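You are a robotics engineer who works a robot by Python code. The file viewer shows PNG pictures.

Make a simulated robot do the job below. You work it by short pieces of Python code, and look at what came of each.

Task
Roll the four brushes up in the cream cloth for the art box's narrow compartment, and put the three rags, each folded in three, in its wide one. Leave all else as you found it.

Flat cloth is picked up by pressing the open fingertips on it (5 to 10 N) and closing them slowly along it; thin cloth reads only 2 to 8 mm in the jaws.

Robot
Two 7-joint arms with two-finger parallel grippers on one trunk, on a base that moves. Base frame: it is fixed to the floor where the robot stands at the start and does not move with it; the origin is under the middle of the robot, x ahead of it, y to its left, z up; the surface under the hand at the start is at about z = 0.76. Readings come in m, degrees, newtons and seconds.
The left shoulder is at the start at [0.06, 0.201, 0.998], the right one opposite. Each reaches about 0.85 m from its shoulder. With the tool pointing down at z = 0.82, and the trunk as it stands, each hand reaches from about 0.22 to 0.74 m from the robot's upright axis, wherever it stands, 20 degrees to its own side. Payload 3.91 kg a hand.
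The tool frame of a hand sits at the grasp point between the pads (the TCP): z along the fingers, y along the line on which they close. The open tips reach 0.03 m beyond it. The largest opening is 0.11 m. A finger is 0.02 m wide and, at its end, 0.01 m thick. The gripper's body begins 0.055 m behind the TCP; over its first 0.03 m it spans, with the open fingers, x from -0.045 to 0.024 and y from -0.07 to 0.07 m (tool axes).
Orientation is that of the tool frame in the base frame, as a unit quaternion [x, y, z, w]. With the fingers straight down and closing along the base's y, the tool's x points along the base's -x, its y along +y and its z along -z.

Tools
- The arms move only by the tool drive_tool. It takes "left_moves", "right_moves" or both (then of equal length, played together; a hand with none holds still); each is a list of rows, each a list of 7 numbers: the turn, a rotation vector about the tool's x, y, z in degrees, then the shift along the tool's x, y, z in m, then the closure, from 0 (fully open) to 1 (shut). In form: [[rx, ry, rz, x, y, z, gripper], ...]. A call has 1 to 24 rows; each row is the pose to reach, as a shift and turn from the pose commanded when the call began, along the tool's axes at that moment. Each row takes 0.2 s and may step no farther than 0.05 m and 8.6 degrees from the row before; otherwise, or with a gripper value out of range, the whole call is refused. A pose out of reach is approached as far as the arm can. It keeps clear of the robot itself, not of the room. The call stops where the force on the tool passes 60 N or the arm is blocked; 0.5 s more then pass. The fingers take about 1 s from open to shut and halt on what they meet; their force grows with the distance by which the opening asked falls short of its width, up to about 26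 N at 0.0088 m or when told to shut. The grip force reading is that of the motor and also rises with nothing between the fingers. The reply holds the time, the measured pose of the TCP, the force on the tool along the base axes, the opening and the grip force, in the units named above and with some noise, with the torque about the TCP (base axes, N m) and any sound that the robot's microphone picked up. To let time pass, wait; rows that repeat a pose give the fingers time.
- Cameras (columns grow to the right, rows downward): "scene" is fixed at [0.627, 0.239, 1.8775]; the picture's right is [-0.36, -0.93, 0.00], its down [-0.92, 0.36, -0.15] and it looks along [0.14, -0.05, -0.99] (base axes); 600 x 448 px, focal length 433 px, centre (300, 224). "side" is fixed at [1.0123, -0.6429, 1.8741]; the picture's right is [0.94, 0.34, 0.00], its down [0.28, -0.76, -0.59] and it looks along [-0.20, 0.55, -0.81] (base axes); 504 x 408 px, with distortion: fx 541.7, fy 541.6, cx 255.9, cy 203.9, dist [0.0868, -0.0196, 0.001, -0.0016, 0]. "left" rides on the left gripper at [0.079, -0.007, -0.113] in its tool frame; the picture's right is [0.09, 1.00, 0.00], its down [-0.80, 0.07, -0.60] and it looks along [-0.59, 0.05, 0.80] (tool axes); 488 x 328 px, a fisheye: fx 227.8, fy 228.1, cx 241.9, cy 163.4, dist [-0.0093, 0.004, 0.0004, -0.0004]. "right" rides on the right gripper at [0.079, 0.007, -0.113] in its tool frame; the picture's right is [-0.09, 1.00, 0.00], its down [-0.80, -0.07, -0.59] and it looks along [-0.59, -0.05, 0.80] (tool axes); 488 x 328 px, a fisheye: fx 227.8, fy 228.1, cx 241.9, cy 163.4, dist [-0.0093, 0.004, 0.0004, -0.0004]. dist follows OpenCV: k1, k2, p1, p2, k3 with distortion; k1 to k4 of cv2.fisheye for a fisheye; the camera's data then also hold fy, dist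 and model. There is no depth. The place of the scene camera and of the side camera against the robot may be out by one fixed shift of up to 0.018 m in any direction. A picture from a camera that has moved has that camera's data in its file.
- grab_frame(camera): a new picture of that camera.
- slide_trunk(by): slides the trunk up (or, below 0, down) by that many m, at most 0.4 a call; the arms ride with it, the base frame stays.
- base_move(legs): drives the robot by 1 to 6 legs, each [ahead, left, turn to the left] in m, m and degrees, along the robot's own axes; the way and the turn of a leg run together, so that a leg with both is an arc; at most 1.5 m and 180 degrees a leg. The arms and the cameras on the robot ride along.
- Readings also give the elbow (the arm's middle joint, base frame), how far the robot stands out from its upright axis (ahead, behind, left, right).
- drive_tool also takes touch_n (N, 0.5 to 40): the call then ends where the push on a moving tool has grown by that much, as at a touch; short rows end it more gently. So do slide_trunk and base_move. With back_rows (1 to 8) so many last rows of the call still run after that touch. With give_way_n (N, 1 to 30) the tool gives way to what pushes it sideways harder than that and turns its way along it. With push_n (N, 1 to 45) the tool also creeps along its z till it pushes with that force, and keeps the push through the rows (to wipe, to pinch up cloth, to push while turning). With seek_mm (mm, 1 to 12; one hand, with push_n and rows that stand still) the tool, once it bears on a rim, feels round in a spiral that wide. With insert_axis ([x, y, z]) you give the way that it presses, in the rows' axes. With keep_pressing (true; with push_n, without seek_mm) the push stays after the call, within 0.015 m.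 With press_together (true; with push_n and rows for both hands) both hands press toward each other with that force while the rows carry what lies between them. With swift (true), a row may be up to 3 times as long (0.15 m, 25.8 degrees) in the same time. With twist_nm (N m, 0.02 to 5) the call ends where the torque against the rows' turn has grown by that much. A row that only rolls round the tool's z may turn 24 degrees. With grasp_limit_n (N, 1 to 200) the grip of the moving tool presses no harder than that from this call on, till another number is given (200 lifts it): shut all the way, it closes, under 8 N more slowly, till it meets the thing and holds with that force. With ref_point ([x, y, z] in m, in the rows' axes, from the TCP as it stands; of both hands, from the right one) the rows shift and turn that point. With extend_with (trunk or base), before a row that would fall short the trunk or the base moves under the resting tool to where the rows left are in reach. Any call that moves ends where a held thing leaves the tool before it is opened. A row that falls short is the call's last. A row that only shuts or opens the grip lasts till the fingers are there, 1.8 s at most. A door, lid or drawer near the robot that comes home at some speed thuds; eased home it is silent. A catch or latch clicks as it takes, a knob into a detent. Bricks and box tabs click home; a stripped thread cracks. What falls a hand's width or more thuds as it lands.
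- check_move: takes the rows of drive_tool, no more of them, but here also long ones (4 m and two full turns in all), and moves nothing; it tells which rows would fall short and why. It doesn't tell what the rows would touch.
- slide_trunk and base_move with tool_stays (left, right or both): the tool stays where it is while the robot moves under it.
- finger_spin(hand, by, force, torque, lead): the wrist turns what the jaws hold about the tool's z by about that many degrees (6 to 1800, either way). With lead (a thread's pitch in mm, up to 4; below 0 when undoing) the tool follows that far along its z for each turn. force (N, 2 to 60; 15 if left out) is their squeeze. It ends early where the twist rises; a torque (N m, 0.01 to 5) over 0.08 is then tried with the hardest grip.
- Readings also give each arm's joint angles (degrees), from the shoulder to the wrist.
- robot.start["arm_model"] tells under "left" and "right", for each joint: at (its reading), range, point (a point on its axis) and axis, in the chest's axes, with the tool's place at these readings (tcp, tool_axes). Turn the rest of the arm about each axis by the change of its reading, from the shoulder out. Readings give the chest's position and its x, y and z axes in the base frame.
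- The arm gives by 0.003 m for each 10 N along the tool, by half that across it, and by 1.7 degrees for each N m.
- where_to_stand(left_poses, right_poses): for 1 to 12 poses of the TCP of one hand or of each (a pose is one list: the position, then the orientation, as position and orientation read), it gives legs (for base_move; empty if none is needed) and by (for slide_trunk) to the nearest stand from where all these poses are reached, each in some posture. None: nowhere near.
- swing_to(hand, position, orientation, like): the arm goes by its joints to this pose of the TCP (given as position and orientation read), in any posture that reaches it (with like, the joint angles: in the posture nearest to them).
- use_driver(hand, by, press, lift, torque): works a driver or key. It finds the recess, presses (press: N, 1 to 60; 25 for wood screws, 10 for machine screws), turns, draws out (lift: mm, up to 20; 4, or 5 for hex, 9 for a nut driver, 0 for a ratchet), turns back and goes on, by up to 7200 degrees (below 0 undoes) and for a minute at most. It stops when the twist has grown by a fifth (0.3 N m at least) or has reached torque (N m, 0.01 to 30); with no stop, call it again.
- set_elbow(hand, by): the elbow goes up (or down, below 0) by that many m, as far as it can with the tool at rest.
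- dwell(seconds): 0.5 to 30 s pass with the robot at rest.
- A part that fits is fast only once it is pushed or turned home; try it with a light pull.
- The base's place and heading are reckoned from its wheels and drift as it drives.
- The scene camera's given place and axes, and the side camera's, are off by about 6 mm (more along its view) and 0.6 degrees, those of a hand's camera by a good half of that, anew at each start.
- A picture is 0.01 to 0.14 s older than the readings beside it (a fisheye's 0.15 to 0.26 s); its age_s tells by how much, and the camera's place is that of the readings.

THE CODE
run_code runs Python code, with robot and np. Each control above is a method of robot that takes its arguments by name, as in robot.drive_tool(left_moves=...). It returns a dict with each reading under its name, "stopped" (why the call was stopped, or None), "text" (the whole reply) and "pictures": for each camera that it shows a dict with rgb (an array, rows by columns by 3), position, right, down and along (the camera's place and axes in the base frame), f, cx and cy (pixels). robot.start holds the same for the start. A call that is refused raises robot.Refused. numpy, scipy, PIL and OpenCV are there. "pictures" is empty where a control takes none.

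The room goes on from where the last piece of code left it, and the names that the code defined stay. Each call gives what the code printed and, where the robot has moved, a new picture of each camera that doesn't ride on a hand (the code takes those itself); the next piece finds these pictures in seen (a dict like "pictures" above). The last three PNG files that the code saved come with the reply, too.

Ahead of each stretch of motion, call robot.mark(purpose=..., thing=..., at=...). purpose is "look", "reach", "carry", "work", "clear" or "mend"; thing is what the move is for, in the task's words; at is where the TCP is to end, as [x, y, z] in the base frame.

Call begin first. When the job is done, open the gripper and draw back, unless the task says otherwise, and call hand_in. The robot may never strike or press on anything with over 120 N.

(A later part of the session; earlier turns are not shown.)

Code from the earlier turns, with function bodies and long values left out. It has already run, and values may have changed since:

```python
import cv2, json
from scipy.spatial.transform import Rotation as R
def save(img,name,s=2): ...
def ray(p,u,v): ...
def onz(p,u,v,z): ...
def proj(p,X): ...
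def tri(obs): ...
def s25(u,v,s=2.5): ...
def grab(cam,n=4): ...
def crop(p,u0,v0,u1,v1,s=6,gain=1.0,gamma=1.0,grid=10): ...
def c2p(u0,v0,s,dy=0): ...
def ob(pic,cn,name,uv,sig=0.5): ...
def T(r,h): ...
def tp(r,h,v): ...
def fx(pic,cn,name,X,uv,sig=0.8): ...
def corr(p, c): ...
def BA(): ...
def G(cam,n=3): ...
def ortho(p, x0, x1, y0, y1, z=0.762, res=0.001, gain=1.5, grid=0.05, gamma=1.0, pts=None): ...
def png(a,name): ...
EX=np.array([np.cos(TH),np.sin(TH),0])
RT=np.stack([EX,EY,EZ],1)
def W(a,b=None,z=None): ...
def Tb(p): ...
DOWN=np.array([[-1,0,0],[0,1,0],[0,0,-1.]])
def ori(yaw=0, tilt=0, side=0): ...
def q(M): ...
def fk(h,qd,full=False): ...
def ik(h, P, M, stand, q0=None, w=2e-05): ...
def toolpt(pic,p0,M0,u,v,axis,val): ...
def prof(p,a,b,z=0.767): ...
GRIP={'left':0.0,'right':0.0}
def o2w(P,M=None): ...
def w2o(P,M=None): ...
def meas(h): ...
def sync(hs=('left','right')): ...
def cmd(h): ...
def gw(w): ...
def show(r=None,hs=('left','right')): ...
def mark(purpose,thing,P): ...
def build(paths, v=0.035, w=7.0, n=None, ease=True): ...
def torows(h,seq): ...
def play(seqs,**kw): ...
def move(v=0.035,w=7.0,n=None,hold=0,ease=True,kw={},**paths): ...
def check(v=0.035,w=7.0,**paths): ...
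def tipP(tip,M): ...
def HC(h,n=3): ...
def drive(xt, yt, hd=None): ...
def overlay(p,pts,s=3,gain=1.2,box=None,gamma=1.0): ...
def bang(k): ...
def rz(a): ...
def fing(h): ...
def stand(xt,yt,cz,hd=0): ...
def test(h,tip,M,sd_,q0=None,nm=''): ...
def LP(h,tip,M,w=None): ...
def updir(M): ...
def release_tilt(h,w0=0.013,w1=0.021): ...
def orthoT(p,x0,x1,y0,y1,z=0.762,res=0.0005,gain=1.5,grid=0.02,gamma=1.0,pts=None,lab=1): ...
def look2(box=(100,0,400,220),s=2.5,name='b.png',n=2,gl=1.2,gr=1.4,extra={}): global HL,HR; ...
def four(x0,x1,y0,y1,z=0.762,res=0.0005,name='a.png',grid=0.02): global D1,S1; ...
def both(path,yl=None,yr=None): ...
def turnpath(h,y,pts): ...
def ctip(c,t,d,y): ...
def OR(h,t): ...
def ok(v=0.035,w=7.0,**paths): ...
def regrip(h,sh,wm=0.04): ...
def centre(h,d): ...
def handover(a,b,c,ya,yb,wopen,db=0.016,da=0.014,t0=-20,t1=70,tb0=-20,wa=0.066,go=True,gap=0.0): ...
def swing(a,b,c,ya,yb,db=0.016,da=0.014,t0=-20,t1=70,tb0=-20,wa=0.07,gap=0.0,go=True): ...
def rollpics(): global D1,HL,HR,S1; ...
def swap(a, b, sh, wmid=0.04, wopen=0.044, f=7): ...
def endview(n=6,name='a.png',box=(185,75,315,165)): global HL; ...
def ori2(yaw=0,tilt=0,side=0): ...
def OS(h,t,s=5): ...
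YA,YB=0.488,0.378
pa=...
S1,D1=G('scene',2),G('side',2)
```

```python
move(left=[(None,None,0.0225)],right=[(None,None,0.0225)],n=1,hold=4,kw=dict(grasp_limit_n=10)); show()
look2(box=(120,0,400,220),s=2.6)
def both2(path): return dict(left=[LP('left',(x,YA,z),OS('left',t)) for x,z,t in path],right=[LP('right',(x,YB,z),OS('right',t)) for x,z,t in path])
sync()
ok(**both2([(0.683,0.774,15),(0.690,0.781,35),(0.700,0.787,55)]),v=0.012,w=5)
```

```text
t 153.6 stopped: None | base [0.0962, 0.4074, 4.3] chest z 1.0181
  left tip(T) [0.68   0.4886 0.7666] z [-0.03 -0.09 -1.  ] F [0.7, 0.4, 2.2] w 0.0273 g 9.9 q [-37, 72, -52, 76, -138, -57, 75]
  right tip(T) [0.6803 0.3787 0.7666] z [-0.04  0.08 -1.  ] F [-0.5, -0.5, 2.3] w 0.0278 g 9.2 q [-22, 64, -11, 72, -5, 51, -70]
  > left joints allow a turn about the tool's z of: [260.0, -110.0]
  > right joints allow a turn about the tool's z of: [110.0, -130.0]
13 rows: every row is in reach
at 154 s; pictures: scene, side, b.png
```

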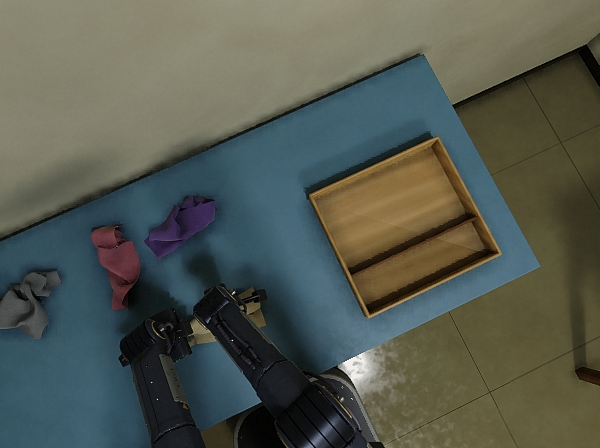

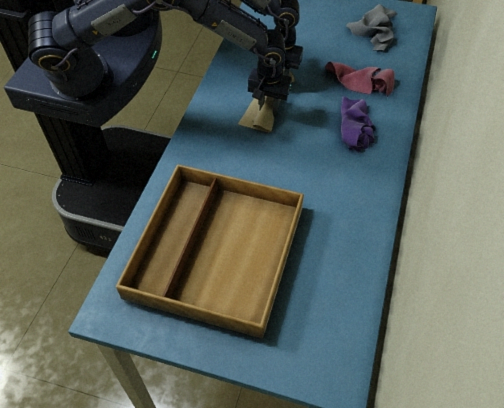

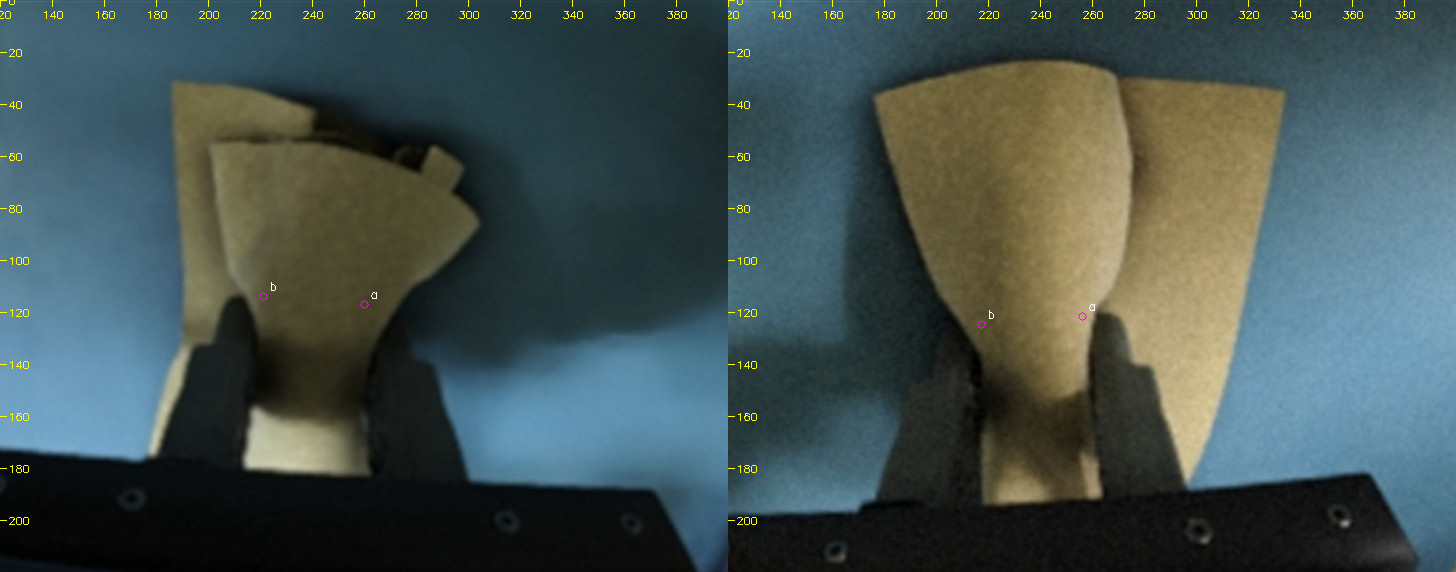

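```python
pa=both2([(0.683,0.776,12),(0.690,0.786,33),(0.702,0.793,58)])
mark('work','brushes in the cream cloth',pa['right'][-1][0])
if ok(**pa,v=0.012,w=5): move(**pa,v=0.012,w=5); show()
look2(box=(120,0,400,220),s=2.6)
S1,D1=G('scene',2),G('side',2)
png(np.hstack([orthoT(S1,0.54,0.78,0.24,0.60,z=0.78,gain=1.6)[:480],cv2.resize(crop(D1,215,50,325,145,s=5,gain=1.3),(556,480))]),'a.png')
```

```text
14 rows: every row is in reach
t 157.0 stopped: None | base [0.0962, 0.4074, 4.3] chest z 1.0181
  left tip(T) [0.7014 0.4879 0.793 ] z [ 0.85 -0.09 -0.52] F [0.0, 0.8, 0.4] w 0.0267 g 8.9 q [-6, 58, 4, 116, -162, 53, 63]
  right tip(T) [0.7025 0.3778 0.7929] z [ 0.84  0.09 -0.53] F [-1.0, 0.0, -0.8] w 0.0278 g 9.0 q [-59, 78, -48, 111, 9, -35, -52]
  > left joints allow a turn about the tool's z of: [250.0, -170.0]
  > right joints allow a turn about the tool's z of: [360.0, -50.0]
at 158 s; pictures: scene, side, b.png, a.png
```

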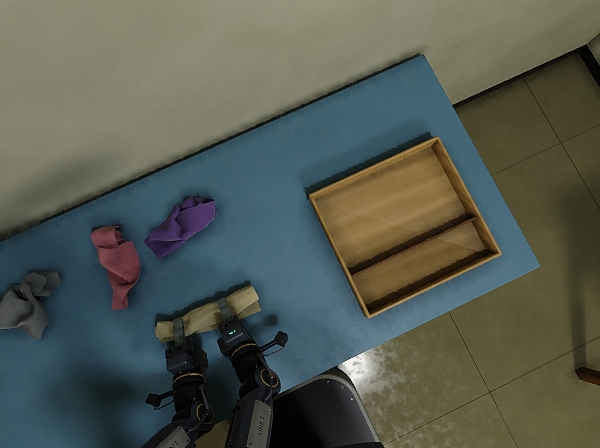

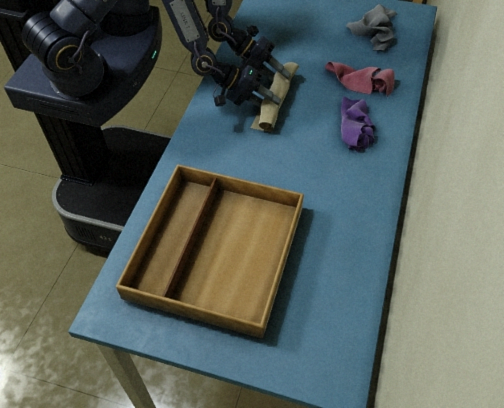

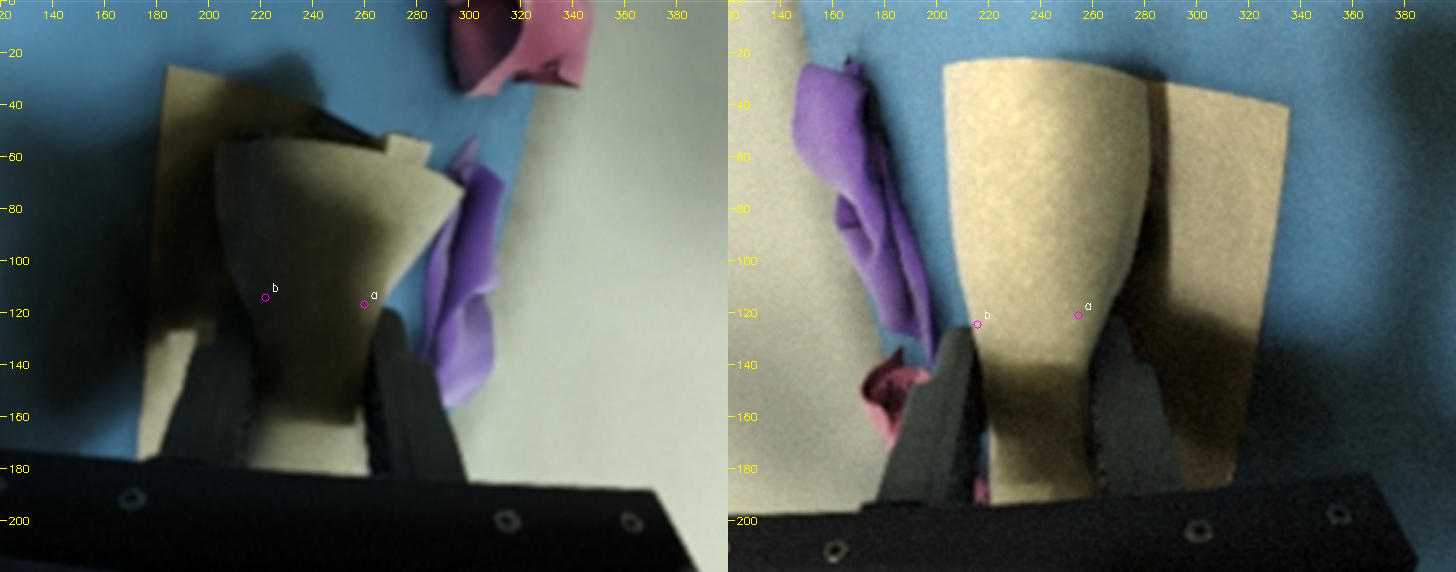

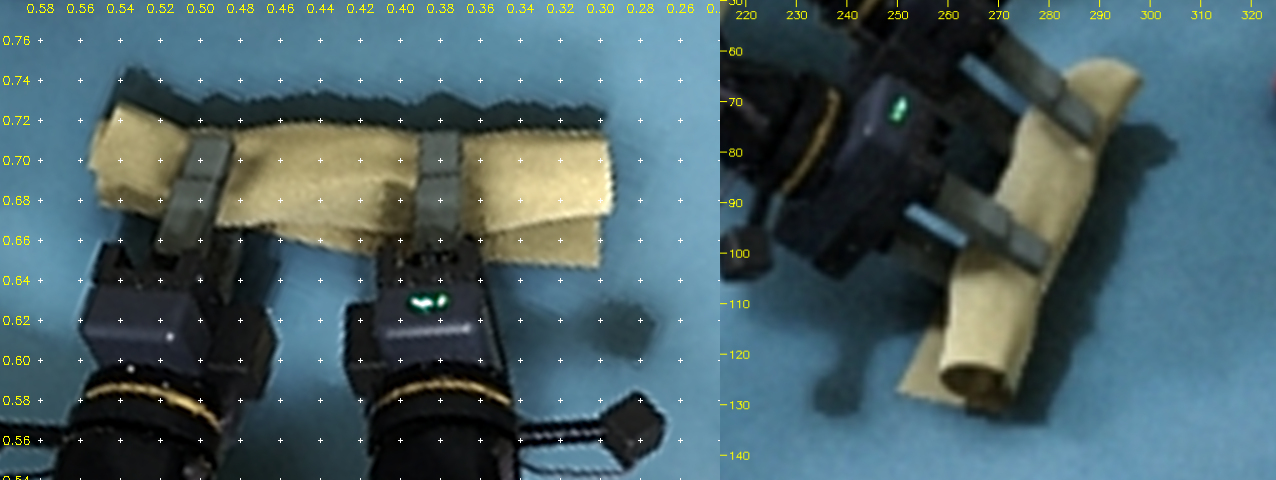

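```python
sync(); P,M=cmd('right'); P1=P+updir(M)*0.005
c0=centre('left',0.014); print(c0); Cc=(c0[0]-0.004,0.806); YB=0.420
A=[(P1-0.042*M[:,2],M,None),LP('right',ctip(Cc,25,-0.055,0.36),OR('right',25),0.066),LP('right',ctip(Cc,-15,-0.052,0.385),OR('right',-15),0.07),LP('right',ctip(Cc,-20,-0.028,YB),OR('right',-20)),LP('right',ctip(Cc,-20,0.027,YB),OR('right',-20))]
B=[(*cmd('left'),None)]+[LP('left',ctip(Cc,t,0.014,YA),OS('left',t)) for t in (64,70,70,70)]
vv=[0.02,0.035,0.035,0.03,0.016]
if ok(right=A,left=B,v=vv):
    mark('clear','brushes in the cream cloth',A[0][0])
    GRIP['right']=gw(0.0278); move(right=[(P1,M,0.044)],n=2,hold=1)
    mark('reach','brushes in the cream cloth',A[-1][0])
    move(right=A,left=B,v=vv); show()
look2(box=(120,0,400,220),s=2.6)
S1,D1=G('scene',2),G('side',2)
png(np.hstack([orthoT(S1,0.54,0.78,0.24,0.60,z=0.78,gain=1.6)[:480],cv2.resize(crop(D1,215,50,325,145,s=5,gain=1.3),(556,480))]),'a.png')
```

```text
(np.float64(0.6895565812758382), np.float64(0.800333693919631))
19 rows: left hand would fall short: row 9, 10, 11, 12, 13, 14, 15, 16, 17, 18, 19 (row 9: joint 5 at its end (1 is at the shoulder); short by 0.002 m and 3.0 degrees; another posture of the arm reaches the last pose; with extend_with the robot looks for a place from which the rows are in reach)
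at 159 s; pictures: scene, side, b.png, a.png
```

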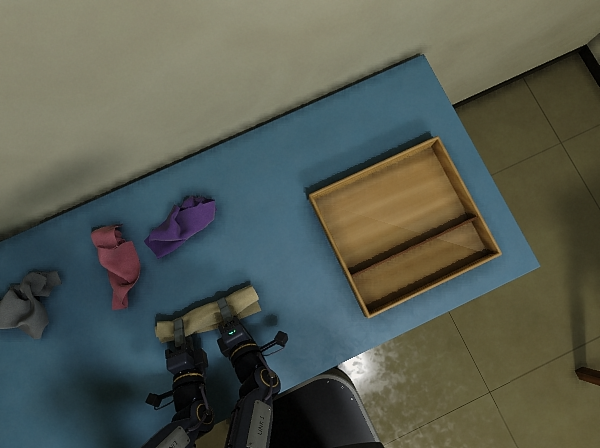

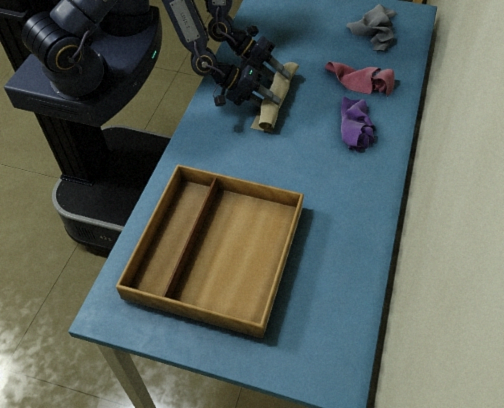

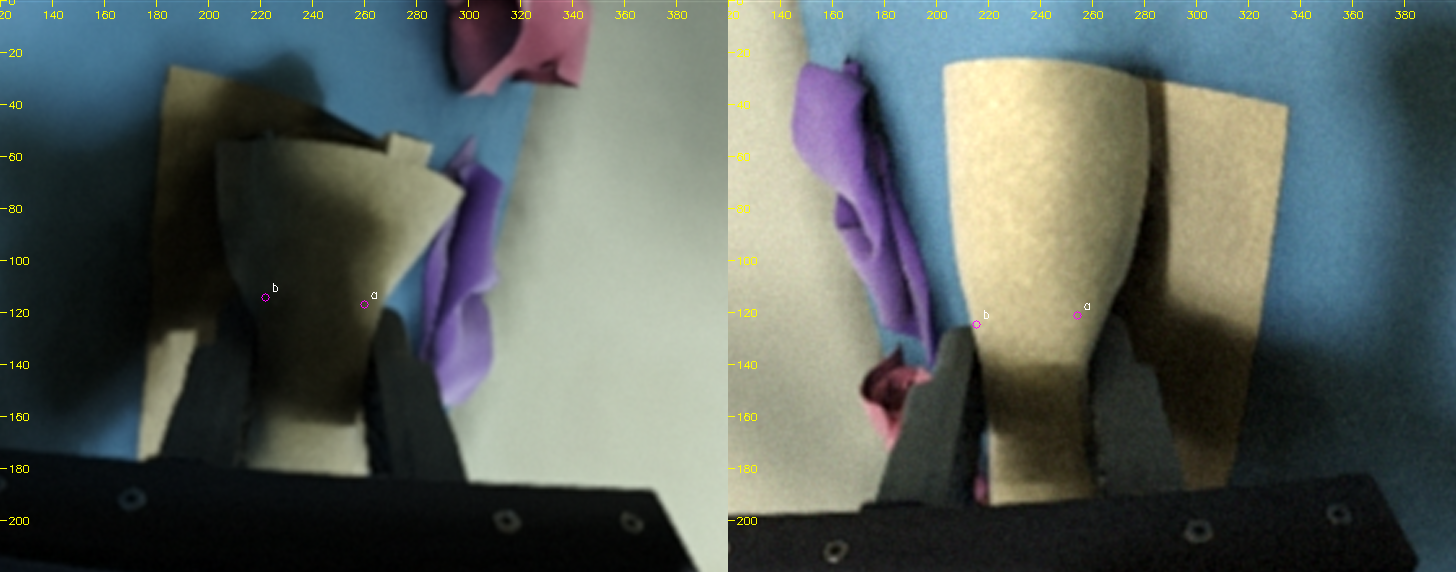

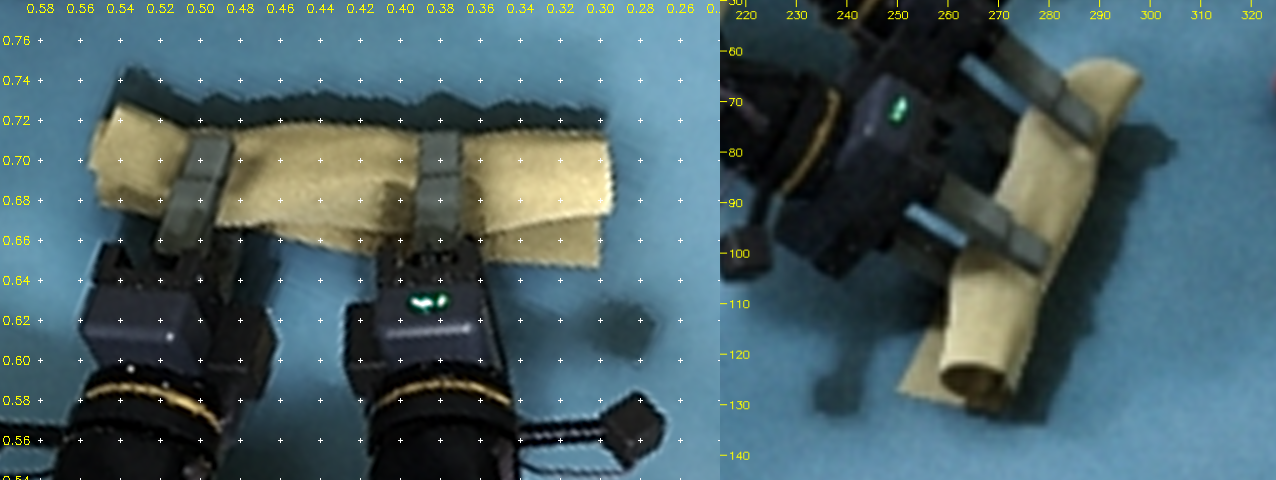

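```python
sync(); YB=0.412; Cc=(c0[0]-0.002,0.805)
A=[(P1-0.042*M[:,2],M,None),LP('right',ctip(Cc,25,-0.055,0.355),OR('right',25),0.066),LP('right',ctip(Cc,-15,-0.052,0.375),OR('right',-15),0.07),LP('right',ctip(Cc,-20,-0.028,YB),OR('right',-20)),LP('right',ctip(Cc,-20,0.026,YB),OR('right',-20))]
B=[(*cmd('left'),None)]+[LP('left',ctip(Cc,t,0.014,YA),OS('left',t)) for t in (59,59,59,59)]
if ok(right=A,left=B,v=vv):
    mark('clear','brushes in the cream cloth',A[0][0])
    GRIP['right']=gw(0.0278); move(right=[(P1,M,0.044)],n=2,hold=1)
    mark('reach','brushes in the cream cloth',A[-1][0])
    move(right=A,left=B,v=vv); show()
look2(box=(120,0,400,220),s=2.6)
S1,D1=G('scene',2),G('side',2)
png(np.hstack([orthoT(S1,0.54,0.78,0.24,0.60,z=0.78,gain=1.6)[:480],cv2.resize(crop(D1,215,50,325,145,s=5,gain=1.3),(556,480))]),'a.png')
```

```text
19 rows: every row is in reach
t 163.5 stopped: None | base [0.0962, 0.4074, 4.3] chest z 1.0187
  left tip(T) [0.6998 0.4878 0.7969] z [ 0.85 -0.08 -0.52] F [-0.5, 0.4, 0.1] w 0.0262 g 10.2 q [-7, 57, 4, 116, -162, 54, 64]
  right tip(T) [0.6786 0.4123 0.78  ] z [-0.34 -0.   -0.94] F [-0.2, 0.5, 0.7] w 0.0694 g 0.0 q [-24, 79, -17, 41, 4, 86, -71]
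  > left joints allow a turn about the tool's z of: [250.0, -170.0]
  > right joints allow a turn about the tool's z of: [260.0, -110.0]
at 163 s; pictures: scene, side, b.png, a.png
```

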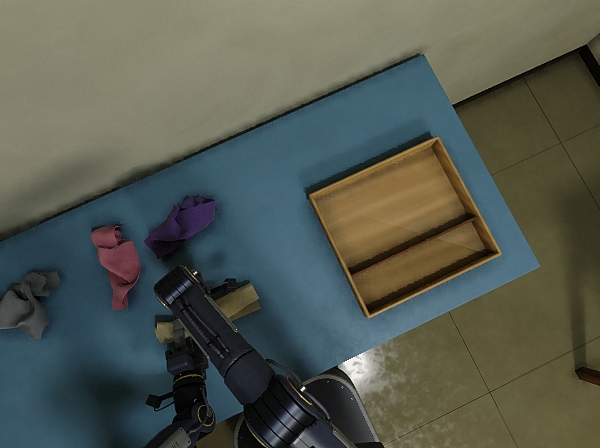

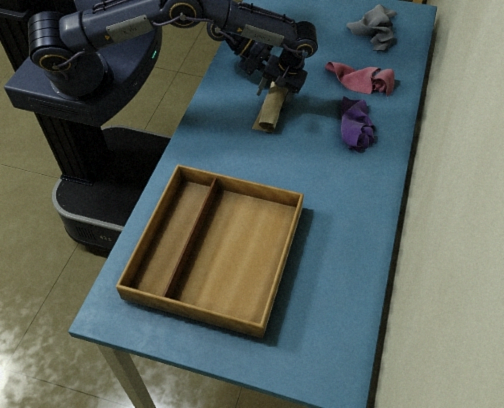

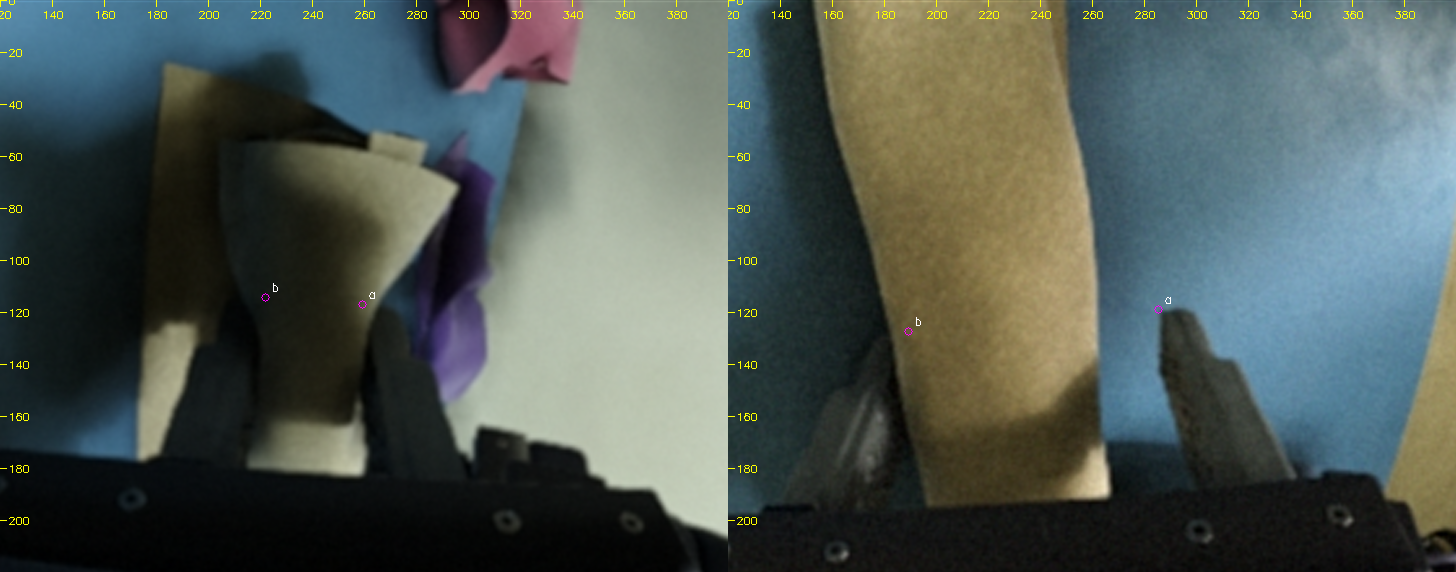

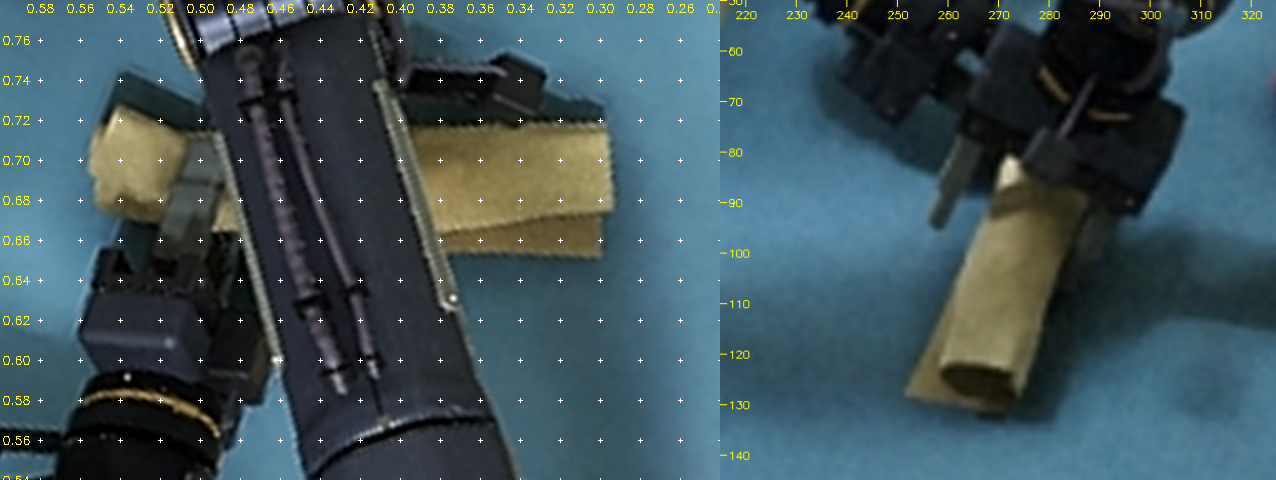

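```python
sync(); P,M=cmd('right'); far=M[:,1] if (M[:,1]@EX)>0 else -M[:,1]
Pm=P+0.006*far+0.003*M[:,2]; Pb=P+0.006*far+0.006*M[:,2]
Pa,Ma=cmd('left'); P1=Pa+updir(Ma)*0.005
mark('work','brushes in the cream cloth',Pb)
g0=GRIP['right']; gm=gw(0.038); gf=gw(0.022); gl=GRIP['left']
sb_=[(P+(Pm-P)*u,M,g0+(gm-g0)*u) for u in(1/3,2/3,1)]+[(Pm,M,gm)]*2+[(Pb,M,gf)]*6
sa_=[(Pa,Ma,gl)]*6+[(Pa+(P1-Pa)*.5,Ma,gw(0.035))]+[(P1,Ma,gw(0.044))]*4
play(dict(left=sa_,right=sb_),grasp_limit_n=10); show()
look2(box=(120,0,400,220),s=2.6)
S1,D1=G('scene',2),G('side',2)
png(np.hstack([orthoT(S1,0.54,0.78,0.24,0.60,z=0.78,gain=1.6)[:480],cv2.resize(crop(D1,215,50,325,145,s=5,gain=1.3),(556,480))]),'a.png')
```

```text
t 166.1 stopped: None | base [0.0962, 0.4074, 4.3] chest z 1.0187
  left tip(T) [0.702  0.4877 0.801 ] z [ 0.85 -0.08 -0.52] F [-1.2, 0.6, 0.6] w 0.0443 g 0.1 q [-7, 56, 4, 116, -161, 52, 63]
  right tip(T) [0.6827 0.4122 0.7728] z [-0.34  0.   -0.94] F [1.2, 0.7, 1.3] w 0.0243 g 4.5 q [-23, 81, -17, 39, 4, 86, -71]
  > left joints allow a turn about the tool's z of: [250.0, -170.0]
  > right joints allow a turn about the tool's z of: [250.0, -110.0]
at 167 s; pictures: scene, side, b.png, a.png
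```

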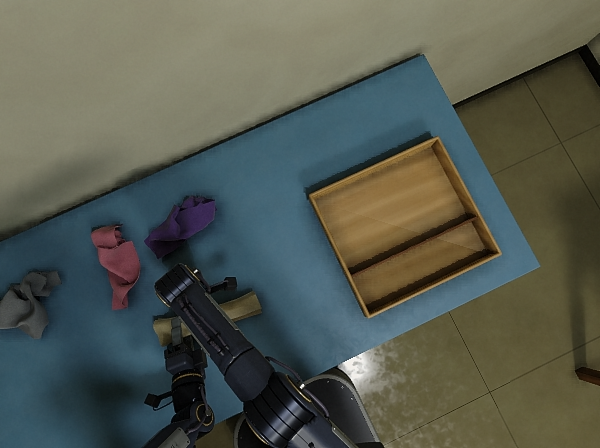

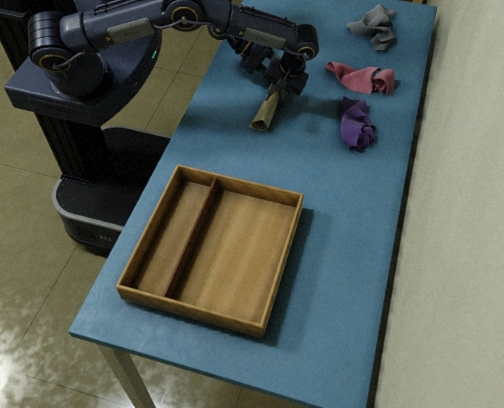

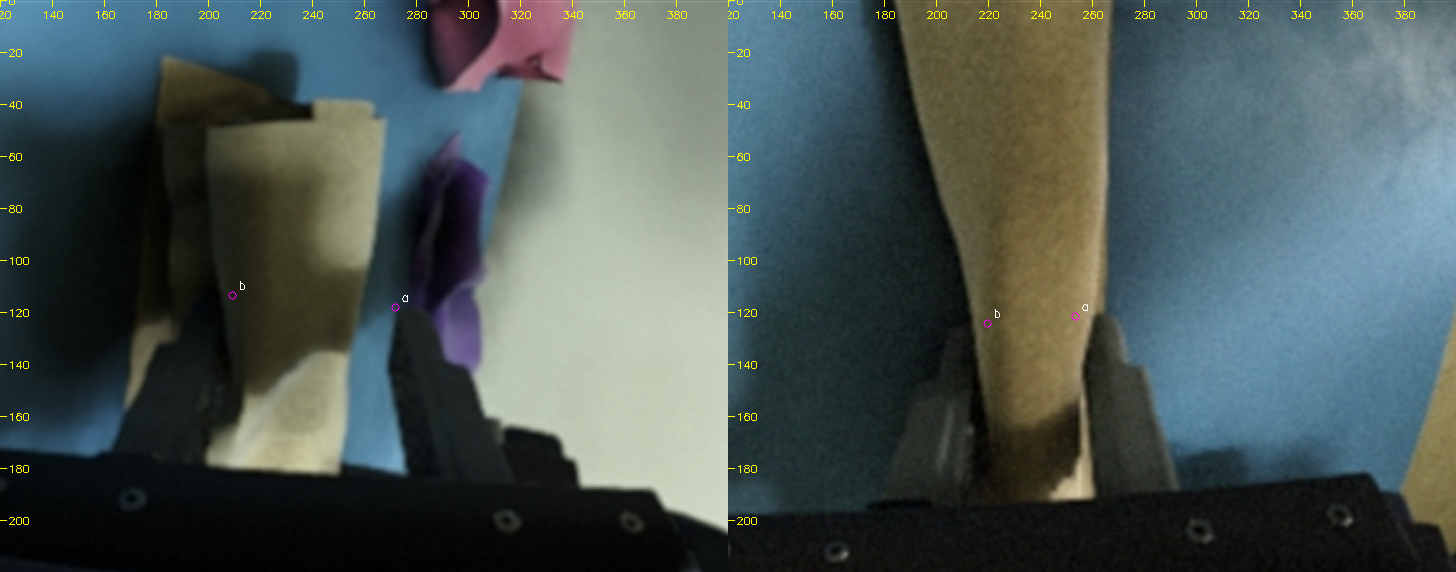

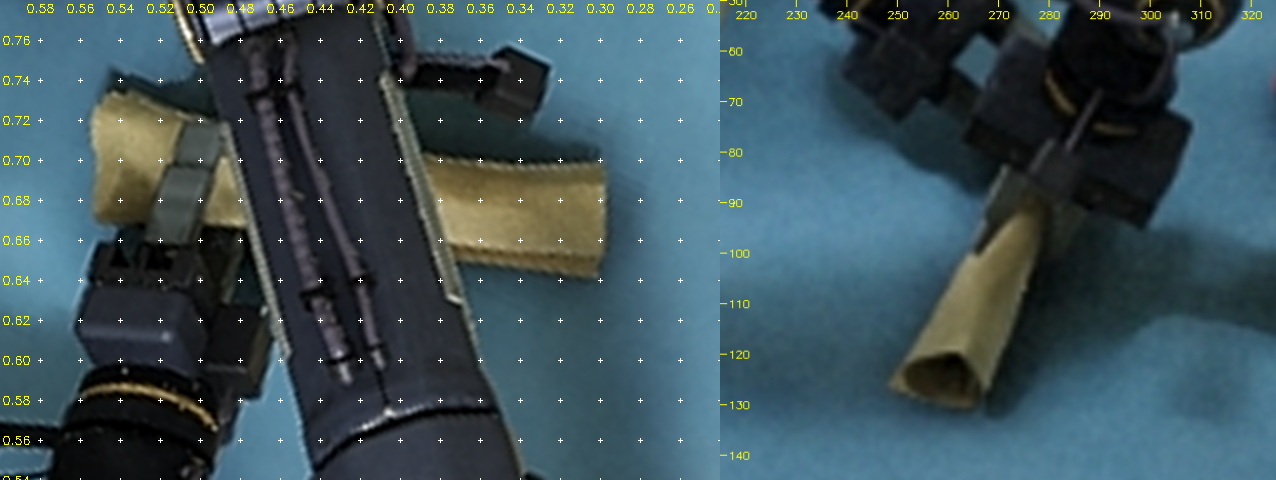

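```python
sync(); P,M=cmd('left'); ML_=ori2(-90,0,-50)
A=[(P-0.045*M[:,2],M,None),LP('left',(0.665,0.56,0.85),ori2(-90,35,-22),0.07),LP('left',(0.685,0.61,0.825),ML_,0.085)]
B=[(*cmd('right'),None),LP('right',(0.688,YB,0.785),OR('right',-5)),LP('right',(0.696,YB,0.802),OR('right',14))]
mark('carry','roll of brushes',B[-1][0])
if ok(left=A,right=B,v=[0.02,0.03,0.03]): move(left=A,right=B,v=[0.02,0.03,0.03]); show()
endview(n=8,box=(185,70,305,170))
S1,D1=G('scene',2),G('side',3)
png(np.hstack([orthoT(S1,0.54,0.78,0.24,0.60,z=0.81,gain=1.6)[:480],cv2.resize(crop(D1,235,75,295,135,s=8,gain=1.5),(480,480))]),'b.png')
```

```text
14 rows: every row is in reach
t 167.3 stopped: stopped in row 1 (right hand): the held thing left the tool; the commanded pose is now the measured one | base [0.0962, 0.4074, 4.3] chest z 1.0187
  left tip(T) [0.6916 0.4888 0.8066] z [ 0.85 -0.09 -0.52] F [-0.2, 0.5, 0.1] w 0.0443 g 0.1 q [-8, 55, 4, 118, -161, 54, 63]
  right tip(T) [0.682  0.4122 0.7731] z [-0.34 -0.   -0.94] F [0.0, 0.0, 0.2] w 0.0213 g 0.1 q [-23, 81, -17, 39, 4, 86, -70]
  > left joints allow a turn about the tool's z of: [250.0, -170.0]
  > right joints allow a turn about the tool's z of: [250.0, -110.0]
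at 168 s; pictures: scene, side, a.png, b.png
```

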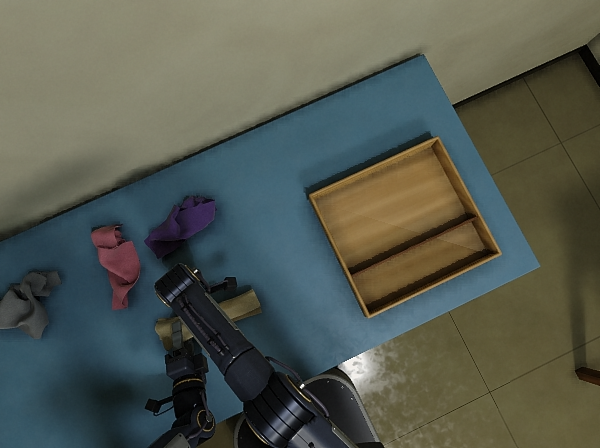

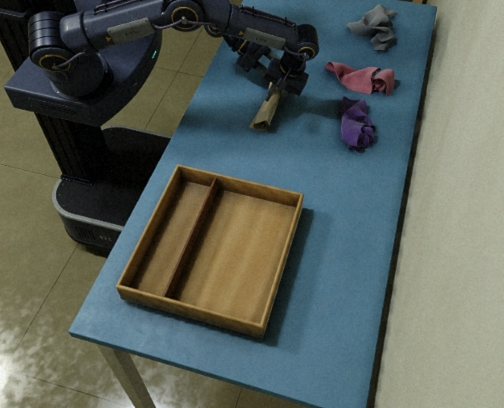

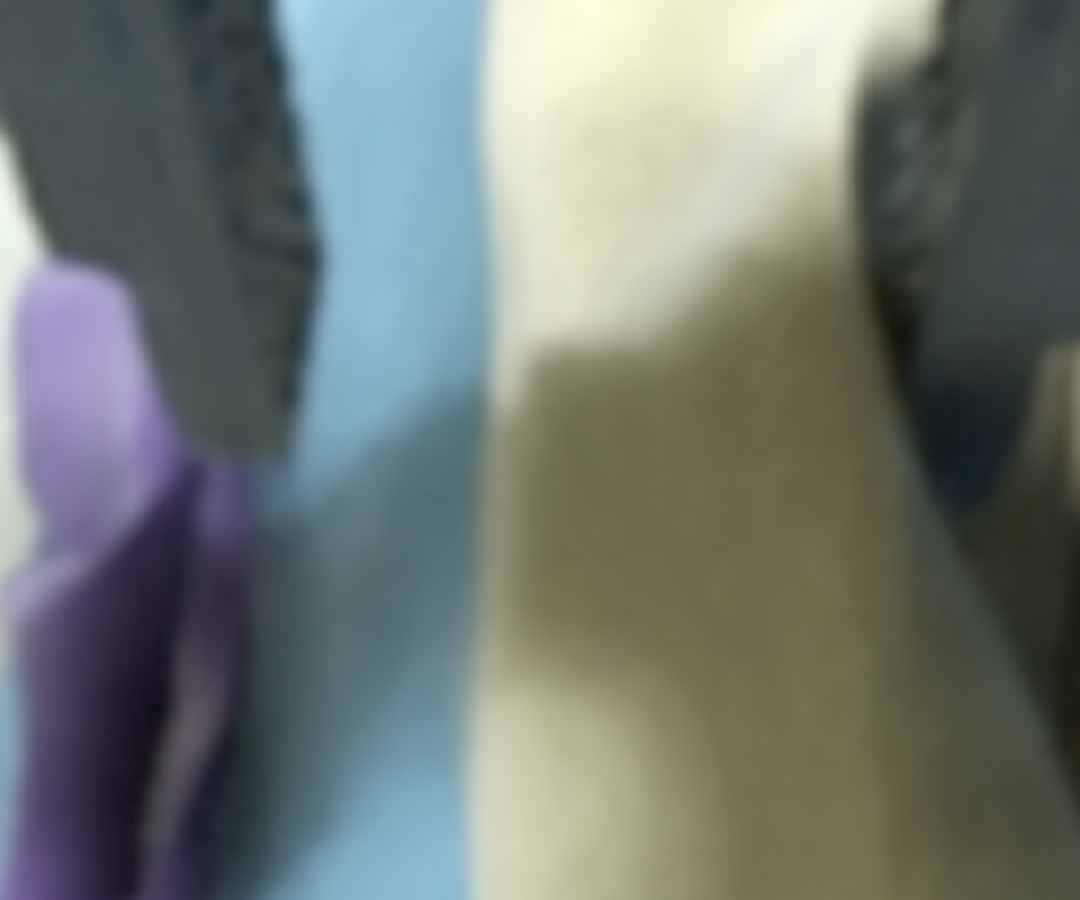

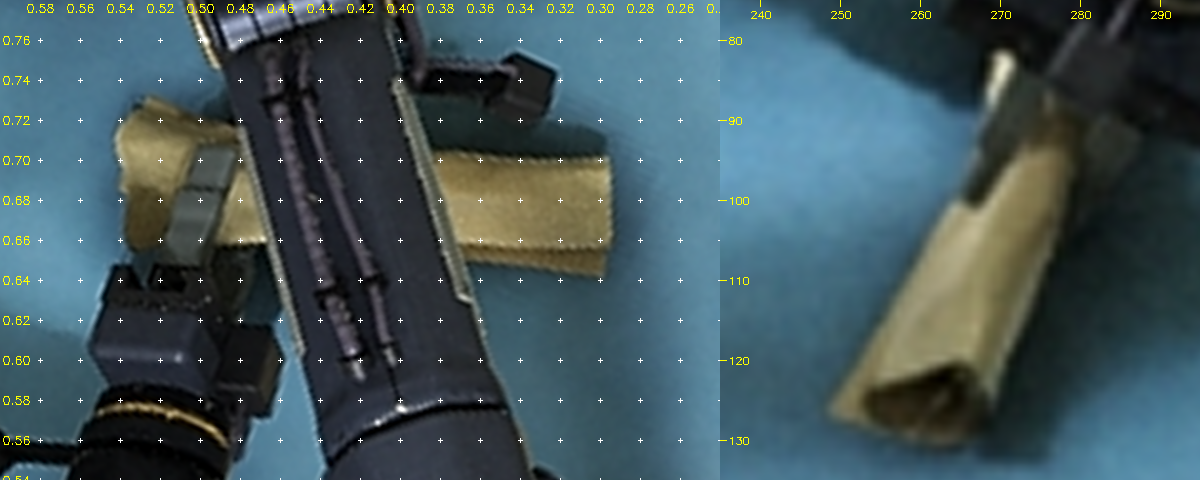

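```python
sync(); P,M=cmd('left'); GRIP['left']=gw(0.044); GRIP['right']=gw(0.0213)
A=[(P-0.035*M[:,2],M,None),LP('left',(0.665,0.56,0.85),ori2(-90,35,-22),0.07),LP('left',(0.68,0.61,0.805),ML_,0.085)]
B=[(*cmd('right'),None),LP('right',(0.685,YB,0.7705),OR('right',-3)),LP('right',(0.689,YB,0.772),OR('right',16))]
mark('mend','roll of brushes',B[-1][0])
if ok(left=A,right=B,v=[0.02,0.03,0.03]): move(left=A,right=B,v=[0.02,0.03,0.03]); show()
endview(n=8,box=(185,70,305,170))
S1,D1=G('scene',2),G('side',3)
png(np.hstack([orthoT(S1,0.54,0.78,0.24,0.60,z=0.78,gain=1.6)[:480],cv2.resize(crop(D1,235,80,295,140,s=8,gain=1.5),(480,480))]),'b.png')
HR=HC('right',2); png(overlay(HR,fing('right'),box=(150,0,340,195),s=3.5,gain=1.4),'c.png')
```

```text
14 rows: every row is in reach
t 170.8 stopped: None | base [0.0962, 0.4074, 4.3] chest z 1.0192
  left tip(T) [0.6795 0.6105 0.8052] z [ 0.   -0.77 -0.64] F [0.0, 0.7, 0.2] w 0.0842 g 0.0 q [18, 56, -6, 70, -145, -70, 51]
  right tip(T) [0.6888 0.4122 0.7716] z [ 0.28  0.   -0.96] F [-0.2, 0.2, 0.3] w 0.0213 g 0.3 q [-40, 65, -26, 84, -2, 29, -61]
  > left joints allow a turn about the tool's z of: [230.0, -130.0]
  > right joints allow a turn about the tool's z of: [280.0, -150.0]
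at 171 s; pictures: scene, side, a.png, b.png, c.png
```

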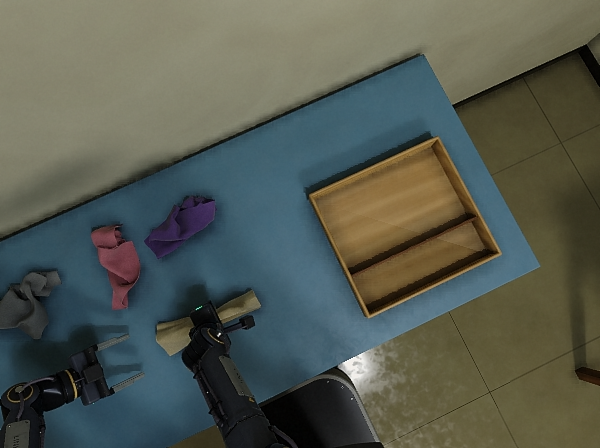

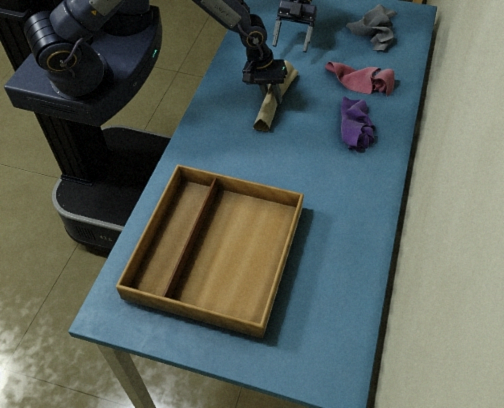

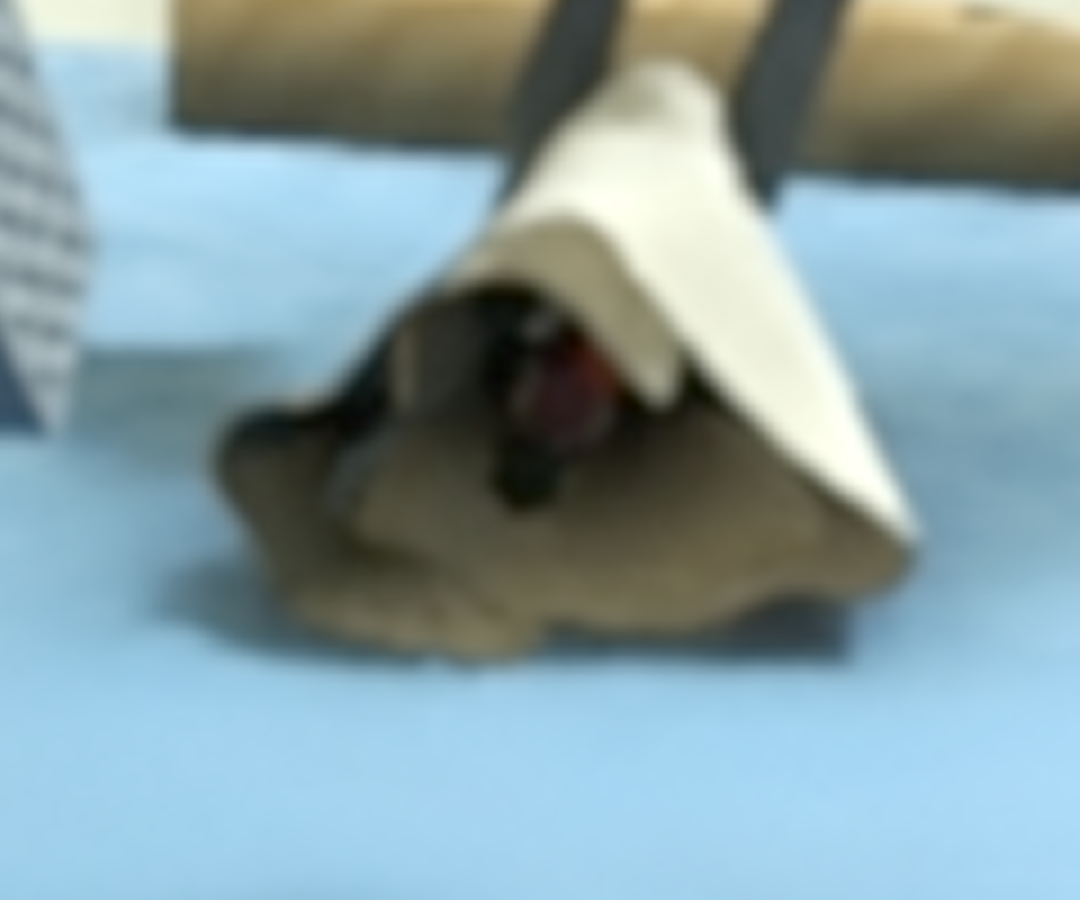

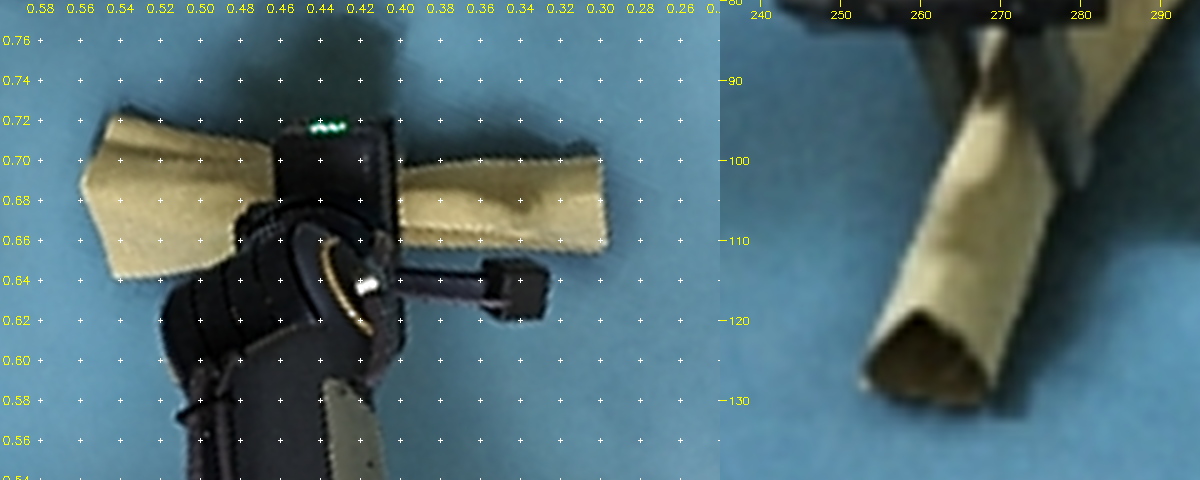

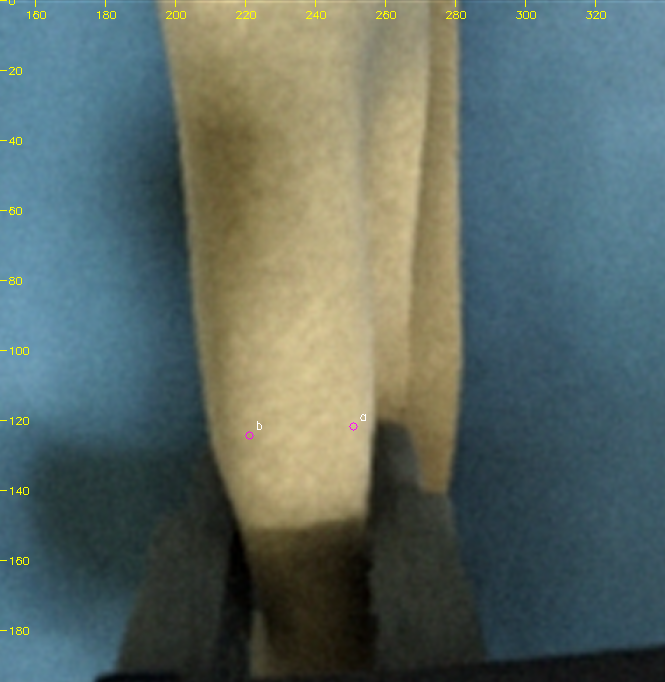

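```python
sync()
mark('reach','roll of brushes',tipP(W(0.682,0.42,0.7655),OR('right',1)))
move(right=[LP('right',(0.684,0.415,0.773),OR('right',8),0.046),LP('right',(0.682,0.42,0.7658),OR('right',1),0.05)],v=0.005,w=4)
s=build(dict(right=[(None,None,0.03)]),n=3,ease=False); s['right']+=[(*cmd('right'),1.0)]*6
play(s,grasp_limit_n=12); show()
endview(n=6,box=(185,70,305,170))
HR=HC('right',2); png(overlay(HR,fing('right'),box=(150,0,340,195),s=3.5,gain=1.4),'c.png')
```

```text
t 180.3 stopped: None | base [0.0962, 0.4074, 4.3] chest z 1.0192
  left tip(T) [0.6801 0.6104 0.8051] z [ 0.   -0.77 -0.64] F [0.2, 0.8, 0.0] w 0.0842 g 0.0 q [18, 56, -6, 70, -145, -70, 51]
  right tip(T) [0.6824 0.4196 0.767 ] z [ 0.01 -0.01 -1.  ] F [-0.3, 0.8, 2.3] w 0.0243 g 13.7 q [-33, 69, -20, 68, 0, 52, -66]
  > right joints allow a turn about the tool's z of: [270.0, -130.0]
at 181 s; pictures: scene, side, a.png, c.png
```

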